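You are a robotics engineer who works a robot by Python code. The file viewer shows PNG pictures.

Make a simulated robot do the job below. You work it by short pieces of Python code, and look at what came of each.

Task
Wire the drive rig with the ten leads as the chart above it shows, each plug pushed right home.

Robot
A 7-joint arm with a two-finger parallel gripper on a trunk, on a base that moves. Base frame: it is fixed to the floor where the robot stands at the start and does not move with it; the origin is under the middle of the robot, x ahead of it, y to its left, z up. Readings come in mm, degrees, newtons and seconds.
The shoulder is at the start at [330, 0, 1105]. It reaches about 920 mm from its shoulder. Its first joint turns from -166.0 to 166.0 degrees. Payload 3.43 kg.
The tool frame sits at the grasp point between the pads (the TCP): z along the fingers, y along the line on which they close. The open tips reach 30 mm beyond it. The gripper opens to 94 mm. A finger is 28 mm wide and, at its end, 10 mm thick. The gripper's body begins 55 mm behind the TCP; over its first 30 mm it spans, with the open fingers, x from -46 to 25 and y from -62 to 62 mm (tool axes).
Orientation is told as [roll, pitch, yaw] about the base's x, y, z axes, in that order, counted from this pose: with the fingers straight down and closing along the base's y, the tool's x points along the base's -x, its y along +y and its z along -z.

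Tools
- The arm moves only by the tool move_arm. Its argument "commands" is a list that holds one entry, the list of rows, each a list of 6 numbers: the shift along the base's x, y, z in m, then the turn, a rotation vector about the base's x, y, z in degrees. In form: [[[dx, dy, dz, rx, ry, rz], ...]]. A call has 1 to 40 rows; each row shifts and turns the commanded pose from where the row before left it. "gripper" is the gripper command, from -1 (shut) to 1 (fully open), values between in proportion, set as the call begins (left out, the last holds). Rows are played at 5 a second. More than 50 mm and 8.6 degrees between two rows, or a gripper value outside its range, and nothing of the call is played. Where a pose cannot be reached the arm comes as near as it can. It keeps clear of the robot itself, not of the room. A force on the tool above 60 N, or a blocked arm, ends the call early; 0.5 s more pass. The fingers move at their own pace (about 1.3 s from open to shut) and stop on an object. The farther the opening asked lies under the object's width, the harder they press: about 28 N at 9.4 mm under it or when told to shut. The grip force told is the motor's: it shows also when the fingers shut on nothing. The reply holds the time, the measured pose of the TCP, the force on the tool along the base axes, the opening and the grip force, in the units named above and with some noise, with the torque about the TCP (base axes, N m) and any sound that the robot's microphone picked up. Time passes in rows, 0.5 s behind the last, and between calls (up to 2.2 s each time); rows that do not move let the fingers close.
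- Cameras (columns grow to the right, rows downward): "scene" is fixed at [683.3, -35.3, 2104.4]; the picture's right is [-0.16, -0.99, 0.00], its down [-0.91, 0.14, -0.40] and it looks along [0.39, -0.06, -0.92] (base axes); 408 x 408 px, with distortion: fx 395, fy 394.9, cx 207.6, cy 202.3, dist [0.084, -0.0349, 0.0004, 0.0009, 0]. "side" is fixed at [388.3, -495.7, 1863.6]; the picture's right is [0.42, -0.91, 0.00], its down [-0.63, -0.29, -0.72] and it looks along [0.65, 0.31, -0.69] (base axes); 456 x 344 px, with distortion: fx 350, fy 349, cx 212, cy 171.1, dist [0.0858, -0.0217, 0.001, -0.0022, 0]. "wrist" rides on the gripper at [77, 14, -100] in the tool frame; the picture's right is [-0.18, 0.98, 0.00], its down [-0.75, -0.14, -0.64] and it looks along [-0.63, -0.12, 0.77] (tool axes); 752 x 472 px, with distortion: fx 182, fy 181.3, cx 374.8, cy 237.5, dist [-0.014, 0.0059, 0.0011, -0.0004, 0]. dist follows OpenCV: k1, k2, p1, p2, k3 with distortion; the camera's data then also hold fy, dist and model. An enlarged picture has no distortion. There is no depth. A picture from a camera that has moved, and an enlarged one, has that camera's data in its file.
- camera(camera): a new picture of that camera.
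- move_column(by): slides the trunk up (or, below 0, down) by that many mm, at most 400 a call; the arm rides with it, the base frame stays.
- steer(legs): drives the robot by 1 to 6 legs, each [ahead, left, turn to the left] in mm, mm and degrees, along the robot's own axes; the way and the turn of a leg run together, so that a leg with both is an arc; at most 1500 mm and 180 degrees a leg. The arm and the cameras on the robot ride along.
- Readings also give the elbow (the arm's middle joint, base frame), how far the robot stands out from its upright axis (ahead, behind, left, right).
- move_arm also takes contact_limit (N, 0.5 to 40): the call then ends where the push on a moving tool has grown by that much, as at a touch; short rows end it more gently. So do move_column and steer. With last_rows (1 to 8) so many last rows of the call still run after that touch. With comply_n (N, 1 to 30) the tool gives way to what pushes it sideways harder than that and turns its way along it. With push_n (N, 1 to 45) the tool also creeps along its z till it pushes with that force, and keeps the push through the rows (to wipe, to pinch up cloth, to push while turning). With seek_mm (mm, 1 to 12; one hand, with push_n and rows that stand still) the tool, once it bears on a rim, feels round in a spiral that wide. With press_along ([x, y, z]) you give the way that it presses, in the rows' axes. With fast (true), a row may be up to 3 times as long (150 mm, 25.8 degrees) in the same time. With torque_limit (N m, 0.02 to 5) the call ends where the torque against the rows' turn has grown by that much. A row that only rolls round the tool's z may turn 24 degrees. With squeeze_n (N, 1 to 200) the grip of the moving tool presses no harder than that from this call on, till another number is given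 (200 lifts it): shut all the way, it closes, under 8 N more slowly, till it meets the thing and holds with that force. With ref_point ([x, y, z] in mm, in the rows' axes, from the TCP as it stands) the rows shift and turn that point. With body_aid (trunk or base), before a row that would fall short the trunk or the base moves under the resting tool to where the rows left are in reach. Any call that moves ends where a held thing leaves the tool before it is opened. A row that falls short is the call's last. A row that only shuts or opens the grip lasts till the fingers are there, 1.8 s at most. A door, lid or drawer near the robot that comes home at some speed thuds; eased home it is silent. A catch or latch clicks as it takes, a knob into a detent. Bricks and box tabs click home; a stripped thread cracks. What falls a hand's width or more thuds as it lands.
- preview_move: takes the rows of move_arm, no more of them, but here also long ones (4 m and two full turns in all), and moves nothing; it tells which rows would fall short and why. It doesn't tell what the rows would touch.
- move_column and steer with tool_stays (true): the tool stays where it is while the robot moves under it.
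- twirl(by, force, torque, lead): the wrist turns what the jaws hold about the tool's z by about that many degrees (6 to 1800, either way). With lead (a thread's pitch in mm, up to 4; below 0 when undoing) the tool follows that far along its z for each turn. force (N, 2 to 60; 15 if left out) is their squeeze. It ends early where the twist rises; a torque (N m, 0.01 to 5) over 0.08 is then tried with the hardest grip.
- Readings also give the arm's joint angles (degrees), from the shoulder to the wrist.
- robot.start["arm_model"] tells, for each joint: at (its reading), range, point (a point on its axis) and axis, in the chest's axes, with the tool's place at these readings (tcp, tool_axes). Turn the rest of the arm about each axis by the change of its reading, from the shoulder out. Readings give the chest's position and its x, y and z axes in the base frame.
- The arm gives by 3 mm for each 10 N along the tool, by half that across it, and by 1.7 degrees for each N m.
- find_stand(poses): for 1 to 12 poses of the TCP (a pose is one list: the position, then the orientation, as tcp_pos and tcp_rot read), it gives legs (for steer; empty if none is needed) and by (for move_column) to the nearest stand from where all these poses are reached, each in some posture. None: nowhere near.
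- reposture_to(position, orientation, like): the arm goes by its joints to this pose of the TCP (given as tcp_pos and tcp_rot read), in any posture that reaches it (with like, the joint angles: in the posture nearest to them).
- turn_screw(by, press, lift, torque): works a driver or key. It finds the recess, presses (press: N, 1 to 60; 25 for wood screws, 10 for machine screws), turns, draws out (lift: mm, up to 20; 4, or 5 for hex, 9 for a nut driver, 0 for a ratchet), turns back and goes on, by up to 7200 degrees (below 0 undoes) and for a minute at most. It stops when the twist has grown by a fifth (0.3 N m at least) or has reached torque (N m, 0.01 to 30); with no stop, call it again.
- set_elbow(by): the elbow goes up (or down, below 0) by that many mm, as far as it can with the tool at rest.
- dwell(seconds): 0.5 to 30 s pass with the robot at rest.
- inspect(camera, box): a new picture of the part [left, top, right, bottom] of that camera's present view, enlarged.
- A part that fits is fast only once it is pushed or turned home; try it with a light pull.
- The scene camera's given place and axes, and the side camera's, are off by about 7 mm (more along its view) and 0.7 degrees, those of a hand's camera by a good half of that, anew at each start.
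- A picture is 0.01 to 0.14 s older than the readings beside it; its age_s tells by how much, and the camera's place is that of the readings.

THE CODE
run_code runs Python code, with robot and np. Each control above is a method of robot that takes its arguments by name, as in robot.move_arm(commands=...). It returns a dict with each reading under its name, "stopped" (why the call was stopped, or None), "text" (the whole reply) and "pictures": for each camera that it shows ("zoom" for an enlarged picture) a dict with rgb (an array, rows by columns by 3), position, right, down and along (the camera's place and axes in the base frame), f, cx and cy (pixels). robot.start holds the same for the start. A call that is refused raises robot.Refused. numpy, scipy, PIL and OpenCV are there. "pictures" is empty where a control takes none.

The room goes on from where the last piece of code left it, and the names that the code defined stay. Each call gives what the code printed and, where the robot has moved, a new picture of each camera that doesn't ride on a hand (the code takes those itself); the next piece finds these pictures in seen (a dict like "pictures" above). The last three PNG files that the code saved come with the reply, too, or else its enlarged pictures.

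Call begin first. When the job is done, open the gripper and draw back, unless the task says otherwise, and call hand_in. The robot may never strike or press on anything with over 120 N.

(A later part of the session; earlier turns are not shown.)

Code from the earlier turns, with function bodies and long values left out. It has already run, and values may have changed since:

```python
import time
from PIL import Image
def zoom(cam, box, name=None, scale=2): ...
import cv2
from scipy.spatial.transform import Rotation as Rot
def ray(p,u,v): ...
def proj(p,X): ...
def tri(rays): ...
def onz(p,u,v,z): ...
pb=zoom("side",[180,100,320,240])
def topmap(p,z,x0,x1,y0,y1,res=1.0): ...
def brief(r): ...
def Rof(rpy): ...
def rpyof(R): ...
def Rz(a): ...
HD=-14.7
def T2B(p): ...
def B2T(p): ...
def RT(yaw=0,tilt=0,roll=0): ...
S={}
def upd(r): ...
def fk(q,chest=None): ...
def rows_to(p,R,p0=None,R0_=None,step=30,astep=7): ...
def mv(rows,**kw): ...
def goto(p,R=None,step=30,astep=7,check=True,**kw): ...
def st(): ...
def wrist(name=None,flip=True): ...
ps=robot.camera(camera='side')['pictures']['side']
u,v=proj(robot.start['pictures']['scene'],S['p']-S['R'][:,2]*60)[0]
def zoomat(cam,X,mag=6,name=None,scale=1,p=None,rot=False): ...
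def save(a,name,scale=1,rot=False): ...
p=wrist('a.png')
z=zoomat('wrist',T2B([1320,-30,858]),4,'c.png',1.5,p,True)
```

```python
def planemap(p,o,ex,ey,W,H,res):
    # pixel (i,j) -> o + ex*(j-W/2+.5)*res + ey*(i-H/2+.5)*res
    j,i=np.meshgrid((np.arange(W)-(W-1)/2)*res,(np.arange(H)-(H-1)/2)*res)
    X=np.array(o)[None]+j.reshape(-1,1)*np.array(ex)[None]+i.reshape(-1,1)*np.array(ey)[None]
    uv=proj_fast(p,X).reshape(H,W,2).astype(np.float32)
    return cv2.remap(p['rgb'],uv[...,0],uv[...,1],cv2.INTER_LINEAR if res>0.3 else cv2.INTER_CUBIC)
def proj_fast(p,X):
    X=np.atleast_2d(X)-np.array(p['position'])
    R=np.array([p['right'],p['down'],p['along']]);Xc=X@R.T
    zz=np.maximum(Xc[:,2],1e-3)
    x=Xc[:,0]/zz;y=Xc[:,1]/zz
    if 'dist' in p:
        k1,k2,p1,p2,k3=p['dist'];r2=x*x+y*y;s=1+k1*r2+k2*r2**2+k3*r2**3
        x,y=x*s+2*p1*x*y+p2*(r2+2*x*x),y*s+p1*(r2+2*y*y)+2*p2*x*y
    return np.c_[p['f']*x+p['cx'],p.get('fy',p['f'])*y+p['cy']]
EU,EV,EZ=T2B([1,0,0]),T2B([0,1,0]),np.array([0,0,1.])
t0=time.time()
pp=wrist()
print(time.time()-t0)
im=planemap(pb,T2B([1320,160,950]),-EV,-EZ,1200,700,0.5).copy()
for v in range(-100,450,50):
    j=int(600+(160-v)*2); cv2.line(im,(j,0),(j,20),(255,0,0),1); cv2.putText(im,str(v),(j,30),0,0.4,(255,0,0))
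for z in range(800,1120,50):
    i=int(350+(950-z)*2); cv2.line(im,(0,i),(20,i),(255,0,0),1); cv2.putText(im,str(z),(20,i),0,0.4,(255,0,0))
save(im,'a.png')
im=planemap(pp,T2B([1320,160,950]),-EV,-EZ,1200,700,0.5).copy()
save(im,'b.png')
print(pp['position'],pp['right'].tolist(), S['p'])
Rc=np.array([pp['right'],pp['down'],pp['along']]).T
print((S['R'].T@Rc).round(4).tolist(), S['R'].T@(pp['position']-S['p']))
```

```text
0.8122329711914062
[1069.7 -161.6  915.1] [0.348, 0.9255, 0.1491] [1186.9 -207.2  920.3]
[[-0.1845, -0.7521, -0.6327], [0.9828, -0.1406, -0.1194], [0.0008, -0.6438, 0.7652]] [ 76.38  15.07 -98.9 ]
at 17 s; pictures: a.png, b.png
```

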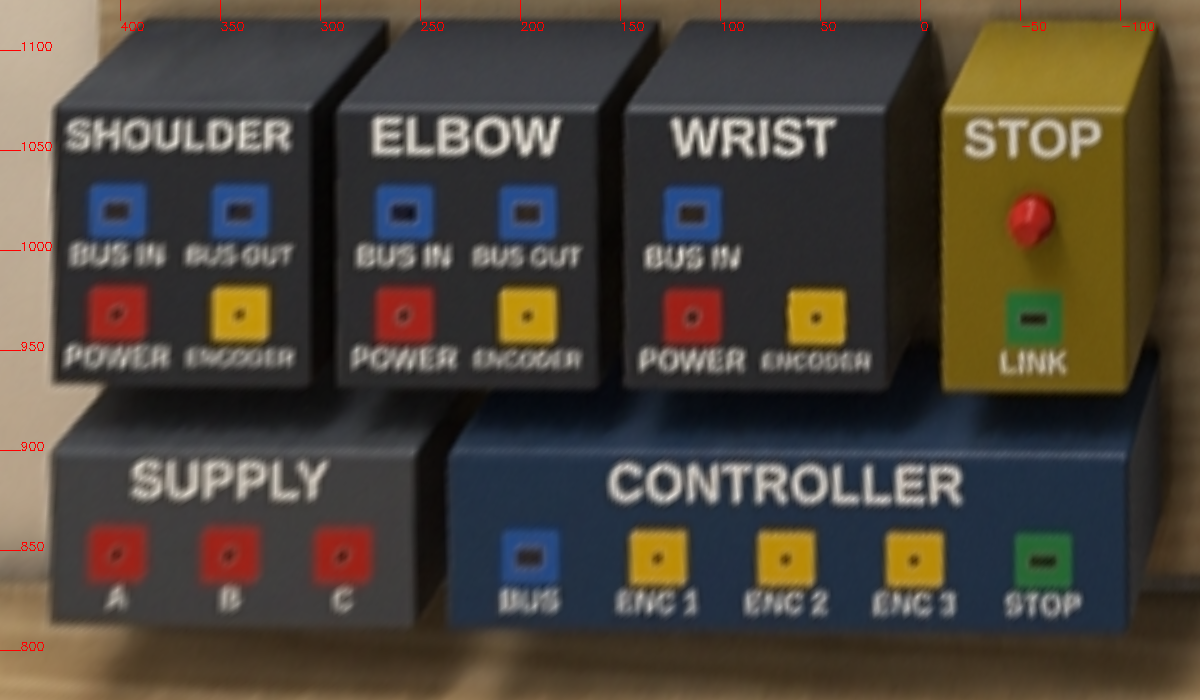

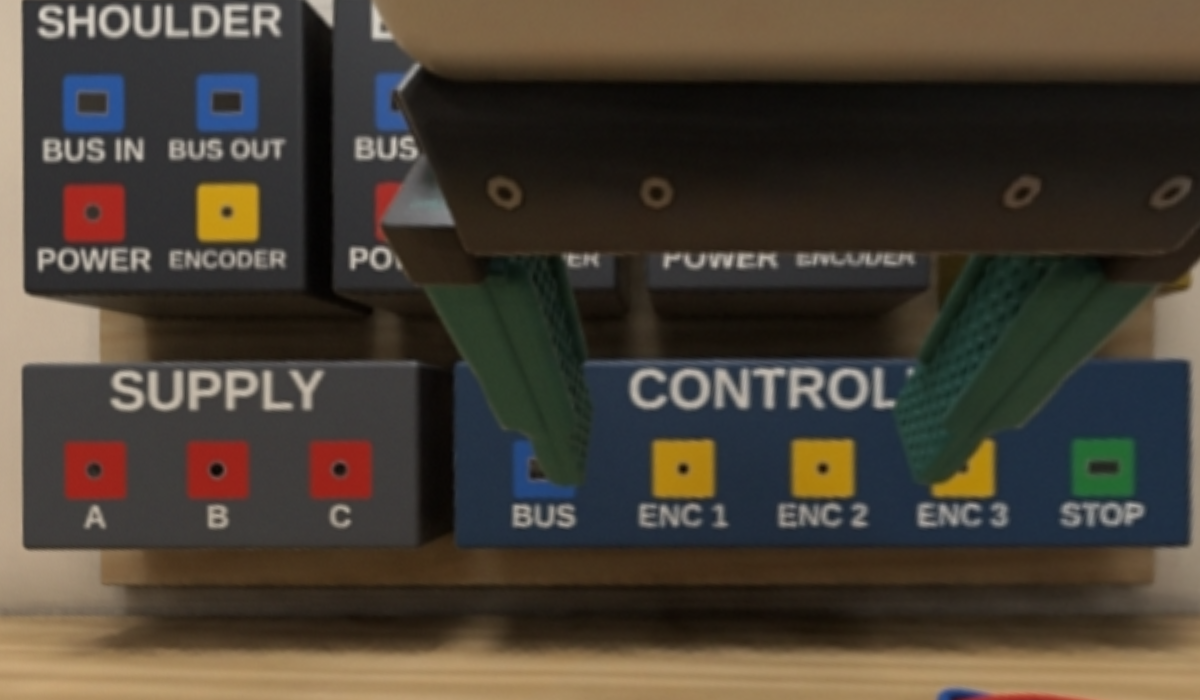

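```python
SK0={'sh_in':(117,211,'b'),'sh_out':(240,211,'b'),'el_in':(404,212,'b'),'el_out':(527,213,'b'),'wr_in':(692,214,'b'),
'sh_pw':(117,314,'r'),'sh_enc':(240,314,'y'),'el_pw':(404,315,'r'),'el_enc':(527,316,'y'),'wr_pw':(692,317,'r'),'wr_enc':(816,318,'y'),'link':(1033,319,'g'),
'A':(116,554,'r'),'B':(229,555,'r'),'C':(342,556,'r'),'bus':(529,557,'b'),'e1':(657,558,'y'),'e2':(786,559,'y'),'e3':(914,560,'y'),'stop':(1043,561,'g')}
SK={k:np.array([1302,160-(j-600)/2-12,892 if i>500 else 1012 if i>280 else 1064.]) for k,(j,i,c) in SK0.items()}
SC={k:v[2] for k,v in SK0.items()}
def cmask(im,c):
    h=cv2.cvtColor(np.ascontiguousarray(im),cv2.COLOR_RGB2HSV).astype(int);H,Sa,V=h[...,0],h[...,1],h[...,2]
    if c=='r': return ((H<8)|(H>170))&(Sa>130)&(V>45)
    if c=='y': return (H>17)&(H<33)&(Sa>175)&(V>90)
    if c=='b': return (H>100)&(H<120)&(Sa>130)&(V>88)
    if c=='g': return (H>48)&(H<78)&(Sa>110)&(V>55)
def bezel(p,X,c,res=0.2,W=300,dbg=None):
    # returns the centre of the bezel on plane through X (base coords), size and quality
    im=planemap(p,X,-EV,-EZ,W,W,res)
    m=cmask(cv2.GaussianBlur(im,(0,0),1.0),c).astype(np.uint8)
    cs,_=cv2.findContours(m,cv2.RETR_EXTERNAL,cv2.CHAIN_APPROX_NONE)
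    best=None
    for cn in cs:
        (cx,cy),(w,h),a=cv2.minAreaRect(cn)
        if not(24<w*res<34 and 24<h*res<34): continue
        fill=cv2.contourArea(cn)/(w*h)
        if fill<0.93 or abs(w-h)*res>1.5: continue
        x,y,ww,hh=cv2.boundingRect(cn)
        if x<2 or y<2 or x+ww>W-2 or y+hh>W-2: continue
        M=cv2.moments(cn);best=(M['m10']/M['m00'],M['m01']/M['m00'],w*res,h*res,fill)
    if dbg is not None: dbg.append(im)
    if best is None: return None
    Xc=np.array(X)-EV*(best[0]-(W-1)/2)*res-EZ*(best[1]-(W-1)/2)*res
    return Xc,best[2:]
OBS=[]
def inview(p,X,m=10):
    H,W=p['rgb'].shape[:2]
    if (np.array(X)-p['position'])@p['along']<20: return False
    u,v=proj_fast(p,X)[0]; return m<u<W-m and m<v<H-m
def survey(keys=None):
    p=wrist(); got=[]
    todo=[k for k in (keys or SK) if inview(p,T2B(SK[k]),25) and bezel(p,T2B(SK[k]),SC[k],0.4,150) is not None]
    while todo:
        z=zoomat('wrist',T2B(SK[todo[0]]),3,p=p); k0=todo[0]
        for k in list(todo):
            X=T2B(SK[k])
            if k==k0 or all(inview(z,X+a*EV*22+b*EZ*22,1) for a in(-1,1) for b in(-1,1)):
                todo.remove(k); b=bezel(z,X,SC[k])
                if b is not None:
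                    Rc=np.array([z['right'],z['down'],z['along']]);xc=Rc@(b[0]-z['position'])
                    OBS.append((k,np.array(z['position']),Rc,xc[:2]/xc[2],len(VIEWS))); got.append((k,B2T(b[0])[1:].round(1).tolist(),np.round(b[1][:2],1).tolist()))
    VIEWS.append((S['p'].copy(),S['R'].copy(),p))
    return got
VIEWS=[]
t0=time.time(); upd(robot.dwell(seconds=0.5))
for g in survey(): print(g)
print(time.time()-t0)
```

```text
1.5002849102020264
at 18 s; pictures: scene, side
```

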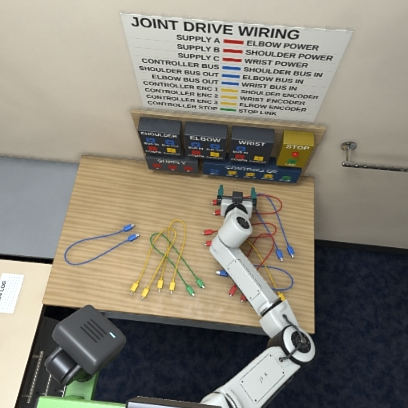

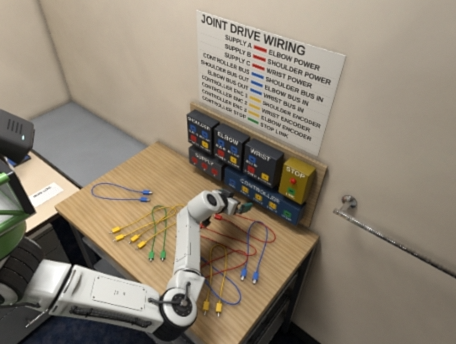

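```python
p=wrist(); dbg=[]
for k in SK:
    b=bezel(p,T2B(SK[k]),SC[k],0.4,150,dbg); print(k,inview(p,T2B(SK[k]),25),b)
ms=[np.repeat(cmask(d,SC[k])[...,None],3,2).astype(np.uint8)*255 for d,k in zip(dbg,SK)]
save(np.vstack([np.hstack(dbg[:10]),np.hstack(ms[:10]),np.hstack(dbg[10:]),np.hstack(ms[10:])]),'a.png')
```

```text
sh_in True (array([1358.68,   48.1 , 1061.5 ]), (26.8, 28.0, 0.9656716417910448))
sh_out True None
el_in True None
el_out True None
wr_in True None
sh_pw True (array([1358.58,   47.72, 1010.69]), (28.799993896484377, 27.599993896484378, 0.9697065391129179))
sh_enc True None
el_pw True None
el_enc True None
wr_pw True None
wr_enc True None
link True None
A True None
B True None
C True None
bus True None
e1 True None
e2 True None
e3 True None
stop True None
at 18 s; pictures: a.png
```

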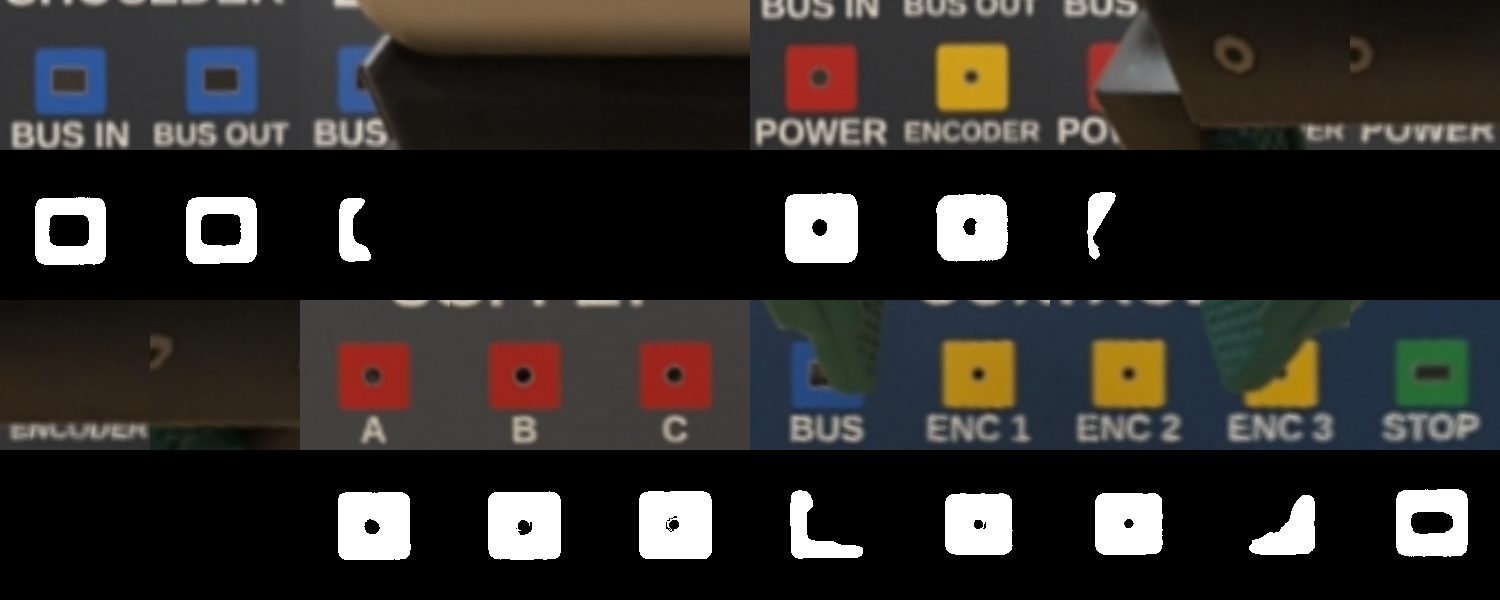

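```python
def bezel(p,X,c,res=0.2,W=300,dbg=None):
    im=planemap(p,X,-EV,-EZ,W,W,res)
    m=cmask(cv2.GaussianBlur(im,(0,0),1.0),c).astype(np.uint8)
    cs,_=cv2.findContours(m,cv2.RETR_EXTERNAL,cv2.CHAIN_APPROX_NONE)
    best=None
    for cn in cs:
        x,y,w,h=cv2.boundingRect(cn)
        if not(25.5<w*res<31 and 24<h*res<29.5): continue
        fill=cv2.contourArea(cn)/((w-1)*(h-1))
        if fill<0.93 or abs((w-h)*res-1.5)>1.5: continue
        if x<2 or y<2 or x+w>W-2 or y+h>W-2: continue
        M=cv2.moments(cn);best=(M['m10']/M['m00'],M['m01']/M['m00'],w*res,h*res,fill)
    if dbg is not None: dbg.append(im)
    if best is None: return None
    Xc=np.array(X)-EV*(best[0]-(W-1)/2)*res-EZ*(best[1]-(W-1)/2)*res
    return Xc,best[2:]
OBS=[];VIEWS=[]
t0=time.time(); upd(robot.dwell(seconds=0.5))
for g in survey(): print(g)
print(time.time()-t0)
for pos,ori in [([1200,100,1080],(0,45)),([1200,280,1080],(0,50)),([1200,300,960],(0,35))]:
    goto(T2B(pos),RT(*ori)); upd(robot.dwell(seconds=1.0)); st()
    print(survey())
```

```text
('sh_in', [391.6, 1062.0], [28.2, 26.4])
('sh_out', [329.6, 1062.4], [28.2, 26.4])
('sh_pw', [391.3, 1011.1], [28.8, 27.0])
('A', [390.6, 892.0], [28.4, 26.4])
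('B', [333.9, 892.1], [28.6, 26.6])
('C', [277.1, 892.3], [28.6, 26.6])
('e1', [118.3, 892.8], [27.8, 25.8])
('e2', [53.8, 892.9], [28.0, 25.8])
('stop', [-75.9, 893.4], [28.8, 26.6])
3.5034892559051514
T pos [1198.93   98.98 1081.6 ] rpy [ -0.2 -45.4  -0.1] F [ 0.73 -0.02  0.  ] w 94.0 0.1 q [ 54.6  78.7 -85.9 105.8  44.1 -68.4  54.9] elb [ 773.3   -91.36 1156.7 ] chest [ 535.88  187.83 1224.4 ]
[('sh_in', [392.3, 1054.5], [28.0, 26.2]), ('sh_out', [330.1, 1054.6], [28.2, 26.2]), ('sh_pw', [392.2, 1003.6], [28.8, 27.0]), ('sh_enc', [330.0, 1003.6], [28.4, 26.6]), ('el_in', [247.2, 1054.7], [28.2, 26.2]), ('el_pw', [247.1, 1003.7], [29.0, 27.0]), ('el_enc', [184.8, 1003.8], [28.6, 26.6]), ('wr_in', [101.6, 1055.0], [28.6, 26.6]), ('wr_enc', [39.0, 1004.0], [29.0, 26.8]), ('link', [-70.6, 1004.1], [27.8, 25.8]), ('A', [391.9, 884.3], [28.6, 26.8]), ('B', [335.0, 884.2], [28.8, 26.8]), ('C', [277.9, 884.2], [28.6, 26.8]), ('bus', [183.5, 884.3], [28.4, 26.2]), ('e3', [-10.3, 884.2], [28.2, 26.0]), ('stop', [-75.0, 884.2], [28.6, 26.6])]
T pos [1199.58  281.31 1078.  ] rpy [ -0.1 -49.7  -0.3] F [-0.03  0.51  0.6 ] w 94.0 0.1 q [ 35.2  77.3 -88.1 105.4  31.3 -77.7  72.3] elb [ 852.15    6.86 1141.8 ] chest [ 536.02  188.08 1223.1 ]
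[('sh_out', [323.0, 1055.9], [28.2, 26.2]), ('el_in', [240.4, 1056.2], [28.2, 26.0]), ('sh_pw', [384.5, 1005.1], [28.8, 26.8]), ('sh_enc', [322.8, 1005.3], [28.4, 26.4]), ('el_pw', [240.3, 1005.6], [29.0, 26.8]), ('wr_in', [95.6, 1056.6], [28.4, 26.2]), ('wr_pw', [95.4, 1006.0], [29.2, 27.0]), ('wr_enc', [33.2, 1006.2], [28.8, 26.4]), ('link', [-76.0, 1006.4], [27.8, 25.6]), ('A', [384.0, 887.0], [28.6, 26.4]), ('B', [327.4, 887.0], [28.6, 26.4]), ('C', [270.7, 887.1], [28.8, 26.6]), ('bus', [176.8, 887.2], [27.8, 25.6]), ('e2', [48.5, 887.4], [28.0, 26.0]), ('e3', [-16.0, 887.4], [28.0, 25.8]), ('stop', [-80.5, 887.4], [28.4, 26.4])]
T pos [1199.99  302.2   960.4 ] rpy [  0.1 -35.2   0.2] F [0.87 0.23 0.1 ] w 94.0 0.0 q [ 29.9  72.  -92.3  94.4  39.4 -74.8  69.1] elb [ 859.48   45.9  1111.7 ] chest [ 536.71  187.02 1225.8 ]
[('wr_enc', [32.4, 1008.4], [28.8, 26.6]), ('link', [-77.1, 1008.6], [27.6, 25.6]), ('B', [327.6, 889.7], [28.6, 26.6]), ('C', [270.9, 889.6], [28.6, 26.8]), ('e1', [112.4, 889.4], [28.0, 26.0]), ('e3', [-16.6, 889.3], [28.0, 25.8]), ('stop', [-81.3, 889.2], [28.8, 26.4])]
at 26 s; pictures: scene, side, 082_zoom.png, 083_zoom.png, 084_zoom.png
```

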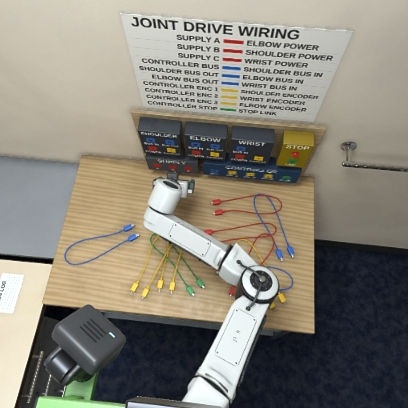

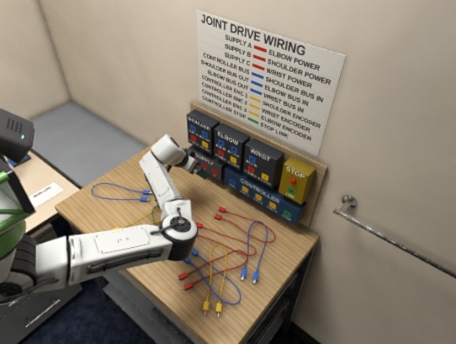

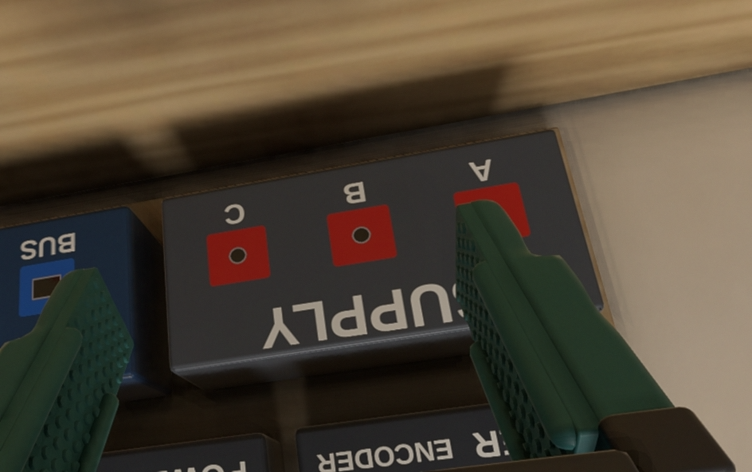

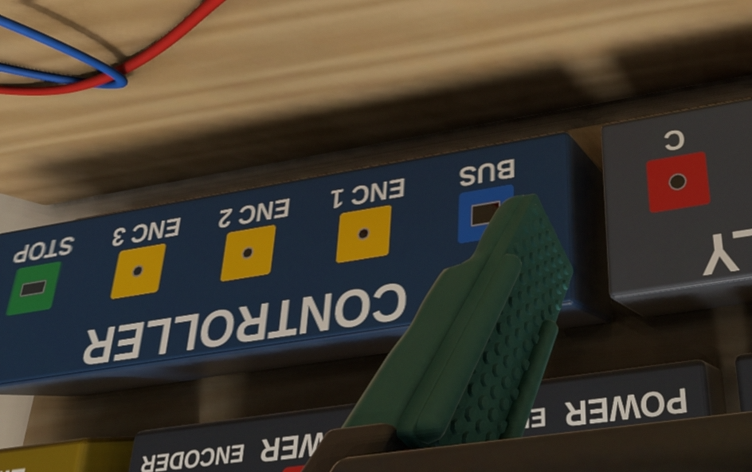

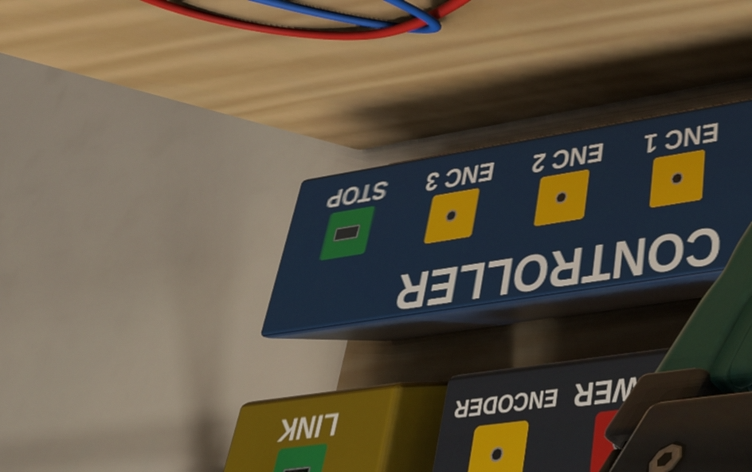

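```python
def Rtool(R,ax,a): return R@Rot.from_euler(ax,a,degrees=True).as_matrix()
for pos,R in [([1190,300,1020],RT(-35,40)),([1190,200,1020],Rtool(RT(0,55),'z',45)),([1190,120,1020],Rtool(RT(0,55),'z',-45)),([1190,0,1020],RT(35,45)),([1230,-20,1020],RT(0,65)),([1180,150,1020],RT(0,15))]:
    try:
        goto(T2B(pos),R); upd(robot.dwell(seconds=1.0)); st()
        print(len(survey()))
    except RuntimeError as e: print(e)
from scipy.optimize import least_squares
keys=list(SK)
def resid(x):
    dR=Rot.from_rotvec(x[:3]).as_matrix();dt=x[3:6];P=x[6:].reshape(-1,3);out=[]
    for k,o,Rc,xy,vi in OBS:
        xc=dR@(Rc@(T2B(P[keys.index(k)])-o)-dt)
        out.append((xc[:2]/xc[2]-xy)*xc[2]*xc[2]/np.linalg.norm(xc))
    return np.concatenate(out)
x0=np.r_[np.zeros(6),np.concatenate([SK[k] for k in keys])]
sol=least_squares(resid,x0,loss='soft_l1',f_scale=0.3)
print(np.degrees(sol.x[:3]),sol.x[3:6],np.sqrt(np.mean(sol.fun**2)))
for k,P in zip(keys,sol.x[6:].reshape(-1,3)): print(k,P,sum(o[0]==k for o in OBS))
rr=sol.fun.reshape(-1,2);vi=np.array([o[4] for o in OBS])
for i in range(len(VIEWS)): print(i,rr[vi==i].mean(0),rr[vi==i].std(0))
for P_,R_,p in VIEWS:
    Rc=np.array([p['right'],p['down'],p['along']]).T
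    print(R_.T@(p['position']-P_), Rot.from_matrix(R_.T@Rc).as_euler('xyz',degrees=True))
save(np.zeros((8,8,3),np.uint8),'a.png')
```

```text
T pos [1191.35  296.52 1020.3 ] rpy [ -0.  -39.8 -35. ] F [-0.02 -0.32 -0.6 ] w 94.0 0.1 q [  19.9   74.6  -86.9   90.    35.3 -101.    98.8] elb [ 883.15   96.77 1130.5 ] chest [ 535.62  186.83 1224.  ]
6
T pos [1190.15  200.99 1018.1 ] rpy [ 45.2 -35.3 -60.1] F [0.45 0.64 0.  ] w 94.0 0.1 q [ 46.4  60.2 -86.6 107.3  15.7 -70.9 105.2] elb [ 785.24  -21.03 1043.6 ] chest [ 535.41  186.47 1225.2 ]
7
T pos [1187.84  120.36 1020.3 ] rpy [-45.4 -35.4  60.5] F [-0.3   0.75  0.4 ] w 94.0 0.1 q [  55.2   93.4 -113.9  108.5   21.8  -46.8   46. ] elb [ 772.51 -101.39 1218.7 ] chest [ 536.47  187.16 1214.3 ]
10
T pos [1191.71   -2.78 1020.2 ] rpy [  0.1 -45.4  34.9] F [ 0.59 -0.67  0.1 ] w 94.0 0.1 q [  61.2   97.4 -105.1   87.   114.2  -31.7  -21.7] elb [ 742.58 -122.47 1256.7 ] chest [ 535.71  187.27 1220.7 ]
5
T pos [1229.1   -18.41 1020.6 ] rpy [  0.1 -64.6  -0.1] F [-0.06  1.02  0.4 ] w 94.0 0.1 q [ 63.9  65.9 -89.   93.4  23.  -39.   49. ] elb [ 711.66 -101.53 1064.6 ] chest [ 536.25  186.79 1216.7 ]
10
T pos [1179.27  152.23 1018.7 ] rpy [ -0.  -14.9  -0.3] F [0.99 0.16 0.2 ] w 94.0 0.0 q [ 41.5  85.4 -88.   91.7  74.  -82.5  50.3] elb [ 836.63  -31.32 1195.5 ] chest [ 535.43  188.34 1223.2 ]
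7
[ 0.14  0.31 -0.05] [ 3.7  -5.03  0.55] 0.4568805244610788
sh_in [1296.67  385.37 1052.09] 5
sh_out [1295.88  325.16 1052.33] 5
el_in [1296.01  245.23 1052.55] 3
el_out [1296.76  186.02 1052.85] 2
wr_in [1294.58  105.02 1053.05] 3
sh_pw [1296.85  384.97 1003.09] 5
sh_enc [1296.01  325.15 1003.15] 4
el_pw [1296.32  245.38 1003.12] 4
el_enc [1295.87  185.23 1003.08] 3
wr_pw [1295.02  104.81 1003.51] 3
wr_enc [1293.27   44.8  1003.84] 4
link [1292.12  -59.95 1003.88] 5
A [1297.21  384.57  887.77] 5
B [1296.04  329.63  888.37] 7
C [1295.46  274.84  888.44] 7
bus [1295.05  183.54  888.54] 7
e1 [1294.34  121.32  888.82] 4
e2 [1294.22   59.52  889.31] 5
e3 [1293.07   -2.34  889.11] 6
stop [1292.04  -63.89  889.81] 6
0 [ 0.29 -0.6 ] [0.24 0.17]
1 [-0.21  0.43] [0.21 0.15]
2 [-0.24 -0.53] [0.4  0.21]
3 [0.04 0.02] [0.35 0.23]
4 [0.19 0.11] [0.35 0.26]
5 [-0.05  0.34] [0.06 0.22]
6 [-0.2   0.27] [0.24 0.28]
7 [ 0.1  -0.43] [0.1 0.3]
8 [0.08 0.1 ] [0.17 0.22]
9 [ 1.28 -0.02] [0.22 0.1 ]
[ 76.38  15.38 -98.9 ] [-40.09  -0.13 100.69]
[ 78.42  14.15 -99.65] [-39.85  -0.   100.55]
[ 76.39  13.82 -98.3 ] [-39.98   0.23 100.38]
[  77.12   14.72 -100.02] [-39.86   0.01 100.67]
[ 79.16  14.43 -99.93] [-39.88   0.15 100.61]
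[ 77.15  14.42 -98.48] [-39.88   0.03 100.52]
[ 76.96  13.55 -98.79] [-39.94   0.1  100.59]
[ 77.16  13.94 -98.45] [-39.95  -0.05 100.59]
[ 77.7   15.11 -98.09] [-39.96   0.07 100.64]
[ 77.28  12.94 -98.69] [-39.95   0.05 100.49]
at 45 s; pictures: scene, side, a.png
```

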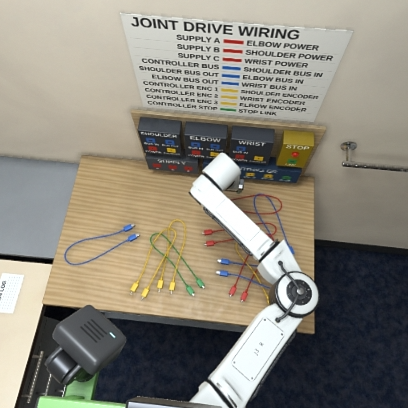

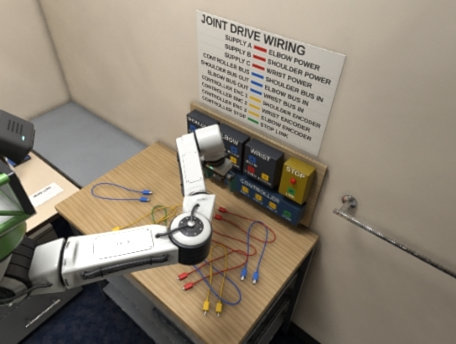

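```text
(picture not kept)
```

```python
Rtc0=Rot.from_euler('xyz',[-39.93,0.05,100.57],degrees=True).as_matrix(); ttc0=np.array([77.3,14.2,-99.])
def resid2(x,wt):
    dR=Rot.from_rotvec(x[:3]).as_matrix();dt=x[3:6];P=x[6:].reshape(-1,3);out=[]
    for k,o,Rc,xy,vi in OBS:
        P_,R_,_=VIEWS[vi]
        o2=P_+R_@ttc0; Rc2=(R_@Rtc0).T
        o=o*(1-wt)+o2*wt; Rc=Rot.from_rotvec(Rot.from_matrix(Rc2@Rc.T).as_rotvec()*wt).as_matrix()@Rc
        xc=dR@(Rc@(T2B(P[keys.index(k)])-o)-dt)
        out.append((xc[:2]/xc[2]-xy)*xc[2]*xc[2]/np.linalg.norm(xc))
    return np.concatenate(out)
for wt in [0,0.5,1]:
    s2=least_squares(resid2,sol.x,args=(wt,))
    print(wt,np.degrees(s2.x[:3]),s2.x[3:6],np.sqrt(np.mean(s2.fun**2)), s2.x[6:9])
    rr=s2.fun.reshape(-1,2)
    print([rr[vi==i].mean(0).round(1).tolist() for i in range(len(VIEWS))])
for i in range(4):
    r=upd(robot.dwell(seconds=0.5)); p=wrist(); print(r['tcp_pos'],r['tcp_rot'],p['position'],p['along'].tolist(),r['chest position'],r['robot x, y, heading'])
save(np.zeros((8,8,3),np.uint8),'a.png')
```

```text
0 [ 0.18  0.34 -0.01] [ 3.92 -5.38  0.43] 0.44059976671601575 [1296.8   385.48 1051.69]
[[0.2, -0.6], [-0.3, 0.5], [-0.2, -0.6], [0.1, -0.0], [0.1, 0.2], [-0.2, 0.4], [-0.2, 0.3], [0.1, -0.4], [0.1, 0.2], [1.0, 0.1]]
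0.5 [0.13 0.2  0.  ] [ 2.95 -5.53  0.68] 0.301380512172127 [1295.81  384.76 1051.53]
[[0.0, -0.1], [-0.2, 0.0], [0.2, -0.2], [-0.3, 0.1], [0.2, -0.3], [-0.2, 0.6], [-0.2, 0.3], [-0.2, -0.4], [0.2, 0.0], [0.5, -0.0]]
1 [0.08 0.05 0.01] [ 1.99 -5.68  0.93] 0.49495565205348924 [1294.81  384.04 1051.38]
[[-0.1, 0.3], [-0.2, -0.4], [0.6, 0.1], [-0.7, 0.2], [0.3, -0.7], [-0.2, 0.8], [-0.1, 0.3], [-0.5, -0.4], [0.4, -0.2], [-0.0, -0.1]]
[1179.3, -152.0, 1018.7] [0.0, -14.9, -15.0] [1086.  -113.6 1094.2] [0.7497, -0.3213, -0.5785] [565.7, 46.3, 1223.2] [245.7, 132.3, -15.1]
[1179.3, -152.0, 1018.7] [0.0, -14.9, -15.0] [1086.  -113.6 1094.2] [0.7498, -0.3213, -0.5785] [565.7, 46.3, 1223.2] [245.7, 132.3, -15.1]
[1179.3, -152.0, 1018.7] [0.0, -14.9, -15.0] [1086.  -113.6 1094.2] [0.7498, -0.3213, -0.5785] [565.7, 46.3, 1223.2] [245.7, 132.3, -15.1]
[1179.3, -152.0, 1018.7] [0.0, -14.9, -15.0] [1086.  -113.6 1094.2] [0.7498, -0.3213, -0.5785] [565.7, 46.3, 1223.2] [245.7, 132.3, -15.1]
at 47 s; pictures: scene, side, a.png
```

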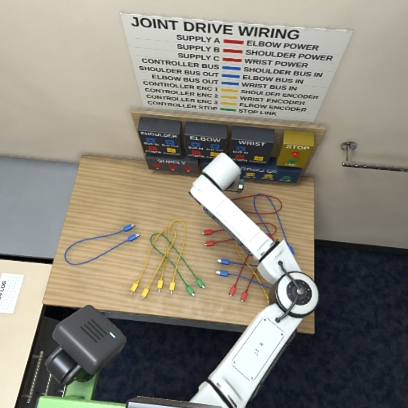

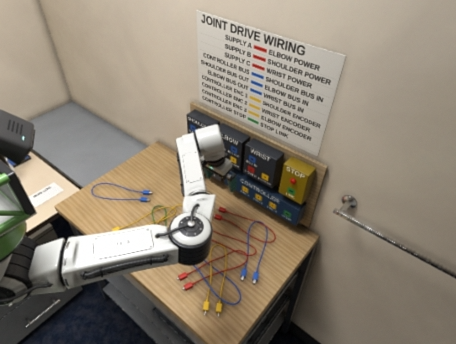

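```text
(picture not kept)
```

```python
rowid={k:(0 if SK[k][2]<950 else 1 if SK[k][2]<1040 else 2) for k in keys}
def fused(p_pos,p_Rc,P_,R_):
    o2=P_+R_@ttc0; Rc2=(R_@Rtc0).T
    return (p_pos+o2)/2, Rot.from_rotvec(Rot.from_matrix(Rc2@p_Rc.T).as_rotvec()*0.5).as_matrix()@p_Rc
FO=[(k,)+fused(o,Rc,VIEWS[vi][0],VIEWS[vi][1])+(xy,vi) for k,o,Rc,xy,vi in OBS]
nv=len(VIEWS)
def resid3(x):
    dR=Rot.from_rotvec(x[:3]).as_matrix();dt=x[3:6];hd,u0=x[6:8];zs=x[8:11];vs=x[11:31];nz=x[31:].reshape(nv,6);out=[]
    Rh=Rz(hd);Rn=[Rot.from_rotvec(np.radians(n[3:])).as_matrix() for n in nz]
    for k,o,Rc,xy,vi in FO:
        X=Rh@np.array([u0,vs[keys.index(k)],zs[rowid[k]]])
        xc=dR@(Rn[vi]@Rc@(X-o-nz[vi,:3])-dt)
        out.append((xc[:2]/xc[2]-xy)*xc[2]*xc[2]/np.linalg.norm(xc)/0.1)
    return np.r_[np.concatenate(out),(nz[:,:3]/0.4).ravel(),(nz[:,3:]/0.06).ravel()]
x0=np.r_[0,0,0,3,-5,0.5,-15.3,1293,889,1003,1052,sol.x[6:].reshape(-1,3)[:,1]+13,np.zeros(nv*6)]
s3=least_squares(resid3,x0,loss='soft_l1',x_scale='jac')
x=s3.x; cov=np.linalg.inv(s3.jac.T@s3.jac); sd=np.sqrt(np.diag(cov))
print(np.degrees(x[:3]),x[3:11],'rms',np.sqrt(np.mean(s3.fun[:2*len(FO)]**2))*0.1)
print(np.degrees(sd[:3]),sd[3:11])
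print(dict(zip(keys,x[11:31].round(1))))
print(x[31:].reshape(nv,6))
HD=float(x[6]); EU,EV=T2B([1,0,0]),T2B([0,1,0])
for i,k in enumerate(keys): SK[k]=np.array([x[7],x[11+i],x[8+rowid[k]]])
CdR=Rot.from_rotvec(x[:3]).as_matrix(); Cdt=x[3:6].copy()
Rtc=Rtc0@CdR.T; ttc=ttc0+Rtc0@Cdt
print(ttc)
def fix(p):
    # corrected wrist picture: true camera pose in base frame, plus fused tool pose
    Rc=np.array([p['right'],p['down'],p['along']])
    o,Rc=fused(np.array(p['position']),Rc,S['p'],S['R'])
    q=dict(p); q['position']=o+Rc.T@Cdt; Rn=CdR@Rc
    q['right'],q['down'],q['along']=Rn
    q['Rt']=Rn.T@Rtc.T; q['pt']=q['position']-q['Rt']@ttc
    return q
def wrist(name=None):
    p=fix(robot.camera(camera='wrist')['pictures']['wrist'])
    if name: save(p['rgb'],name,1,True)
    return p
def wzoom(X,mag=6,name=None,scale=1,p=None):
    p=p or wrist()
    z=fix(zoomat('wrist',X,mag,p=p))
    if name: save(z['rgb'],name,scale,True)
    return z
goto(T2B([1000,100,960]),RT(0,-15)); upd(robot.dwell(seconds=0.5)); st()
pA=wrist('a.png')
```

```text
[-0.03  0.27 -0.15] [   3.51   -4.32   -0.25  -15.17 1292.75  888.6  1003.77 1052.92] rms 0.02719569354677346
[0.04 0.07 0.03] [0.56 0.53 0.59 0.07 0.5  0.58 0.55 0.56]
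{'sh_in': np.float64(396.0), 'sh_out': np.float64(335.9), 'el_in': np.float64(255.7), 'el_out': np.float64(195.5), 'wr_in': np.float64(115.4), 'sh_pw': np.float64(396.0), 'sh_enc': np.float64(335.9), 'el_pw': np.float64(255.7), 'el_enc': np.float64(195.6), 'wr_pw': np.float64(115.4), 'wr_enc': np.float64(55.3), 'link': np.float64(-49.9), 'A': np.float64(396.0), 'B': np.float64(340.9), 'C': np.float64(285.7), 'bus': np.float64(194.6), 'e1': np.float64(132.4), 'e2': np.float64(70.3), 'e3': np.float64(8.2), 'stop': np.float64(-53.9)}
[[ 0.28  0.56 -0.45 -0.01  0.06  0.  ]
 [-0.27 -0.22  0.06  0.01  0.06  0.02]
 [-0.02 -0.26  0.34 -0.   -0.1  -0.05]
 [ 0.12 -0.19  0.11  0.   -0.01  0.02]
 [ 0.23  0.2  -0.27 -0.06 -0.03 -0.04]
 [-0.14 -0.73  0.15  0.02  0.   -0.02]
 [ 0.9  -0.    0.32  0.06  0.01  0.02]
 [-0.19 -0.03 -0.39 -0.04  0.02 -0.  ]
 [-0.2   0.1  -0.05 -0.   -0.    0.  ]
 [-0.2   0.91  0.05  0.01 -0.04  0.07]]
[ 80.07  18.29 -96.42]
T pos [1000.91  100.03  958.9 ] rpy [ 0.2  14.9   0.37] F [-0.65 -0.28 -0.1 ] w 94.0 0.0 q [ 56.5  82.5 -92.  107.6  93.9 -99.5  51.9] elb [ 769.15  -92.64 1174.1 ] chest [ 533.2   192.14 1224.6 ]
at 49 s; pictures: scene, side, a.png
```

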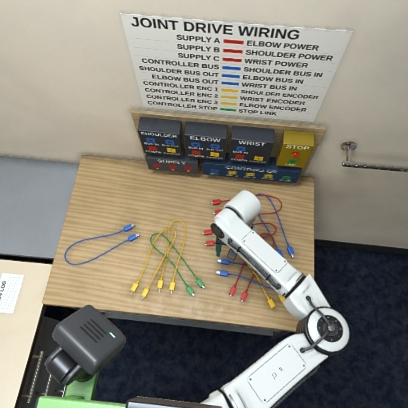

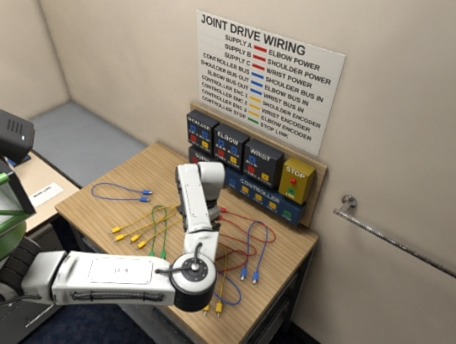

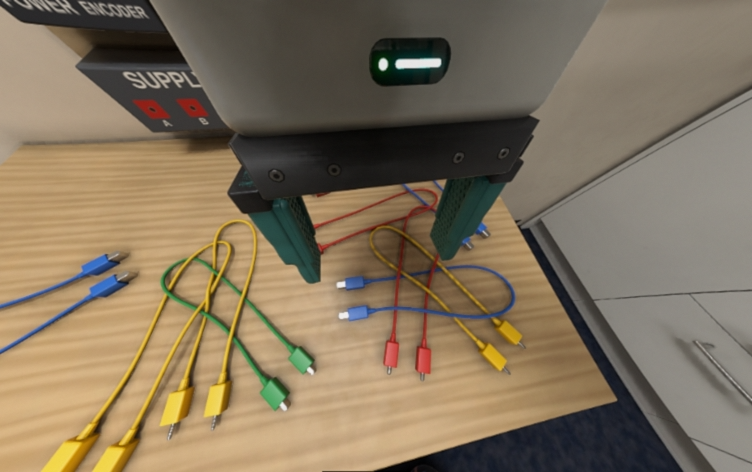

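```python
def zbox(u,v,mag=6,name=None,scale=1):
    # u,v in the upright (rotated) wrist picture
    u,v=751-u,471-v;W,H=752,472;w,h=W/mag,H/mag
    l=min(max(u-w/2,0),W-w); t=min(max(v-h/2,0),H-h)
    z=fix(robot.inspect(camera='wrist',box=[float(l),float(t),float(l+w),float(t+h)])['pictures']['zoom'])
    if name: save(z['rgb'],name,scale,True)
    return z
zA=[zbox(290,378,6,'a.png',1.5),zbox(380,335,4,'b.png',1.5),zbox(195,405,6,'c.png',1.5)]
```

```text
at 49 s; pictures: a.png, b.png, c.png
```

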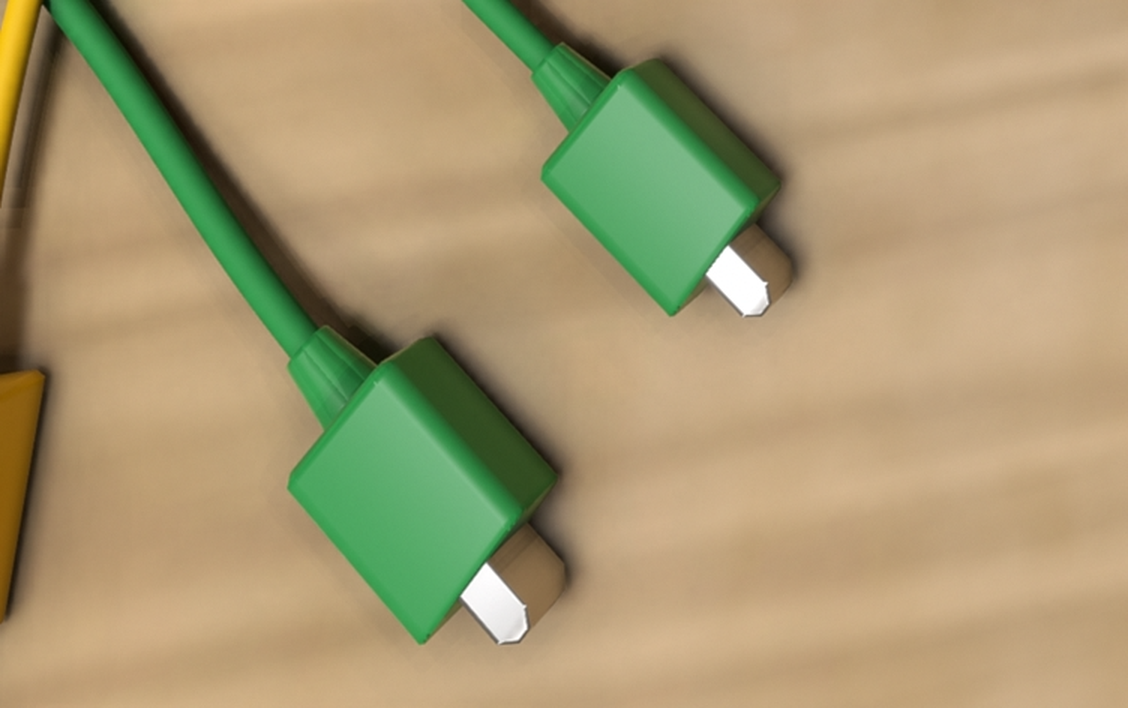

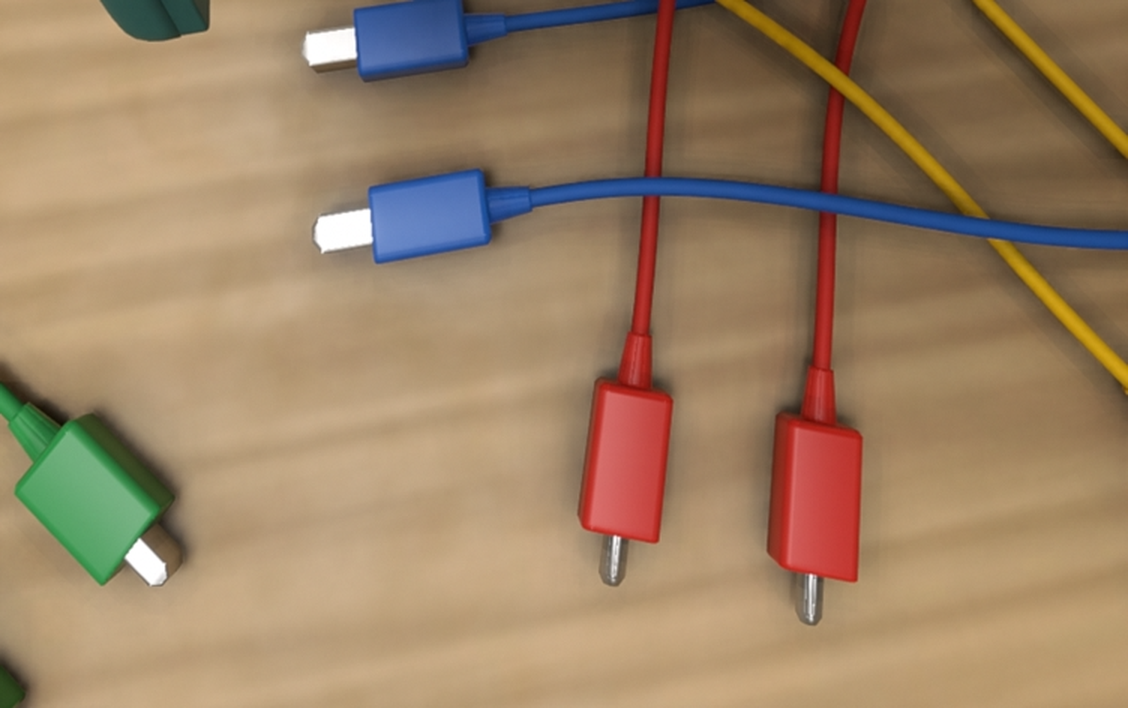

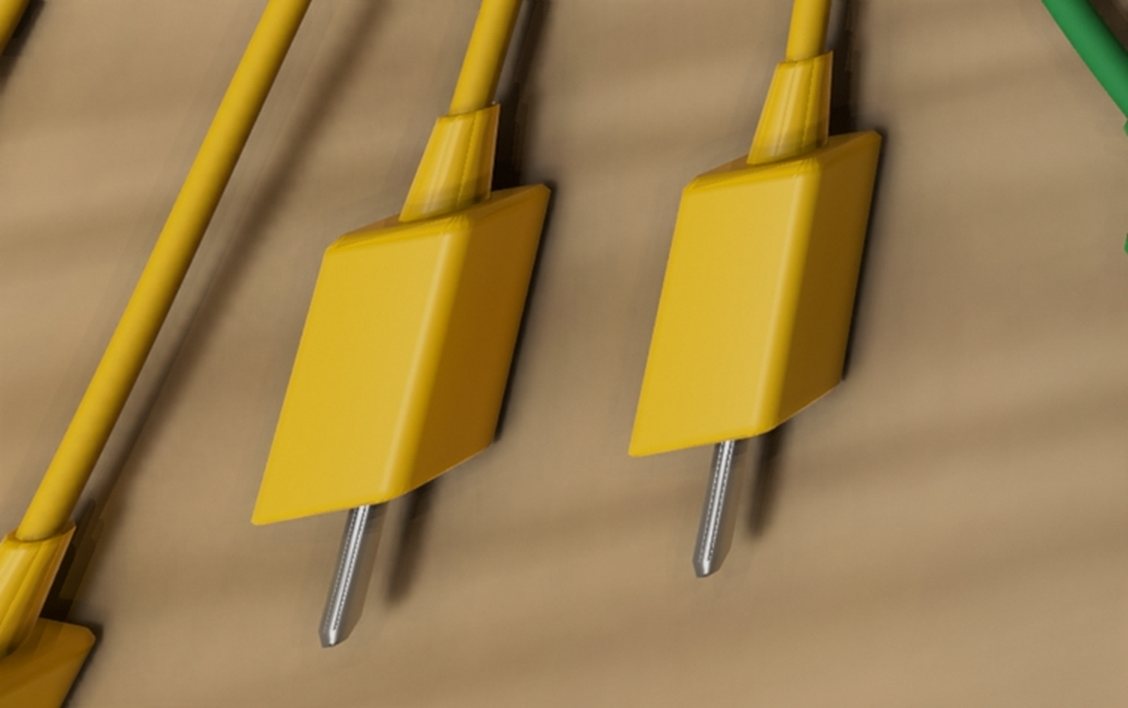

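```python
goto(T2B([930,200,930]),RT(0,15)); upd(robot.dwell(seconds=0.5)); st()
pB=wrist()
def U(z,u,v,scale=1.5):
    # pixel of the saved (rotated, scaled) picture -> ray
    H,W=z['rgb'].shape[:2]
    return ray(z,W-1-((u+.5)/scale-.5),H-1-((v+.5)/scale-.5))
def hit(r,z): o,d=r; return o+d*(z-o[2])/d[2]
g=hit(U(zA[0],420,500),810); rd=hit(U(zA[1],720,480),810); y=hit(U(zA[2],560,360),810)
print(B2T(g),B2T(rd),B2T(y))
zB=[wzoom(g+T2B([10,-15,0]),5,'a.png',1.5,pB),wzoom(rd+T2B([30,20,0]),4,'b.png',1.5,pB),wzoom(y,5,'c.png',1.5,pB)]
```

```text
T pos [930.51 198.02 934.2 ] rpy [ -0.1  -14.9   -0.23] F [ 0.01 -0.41 -0.2 ] w 94.0 0.0 q [  63.4   74.4 -106.3  141.9   53.   -90.1   80.2] elb [ 724.93 -108.77 1116.8 ] chest [ 534.59  191.58 1225.5 ]
[890.5  231.14 810.  ] [897.88  76.48 810.  ] [896.63 311.65 810.  ]
at 51 s; pictures: scene, side, a.png, b.png, c.png
```

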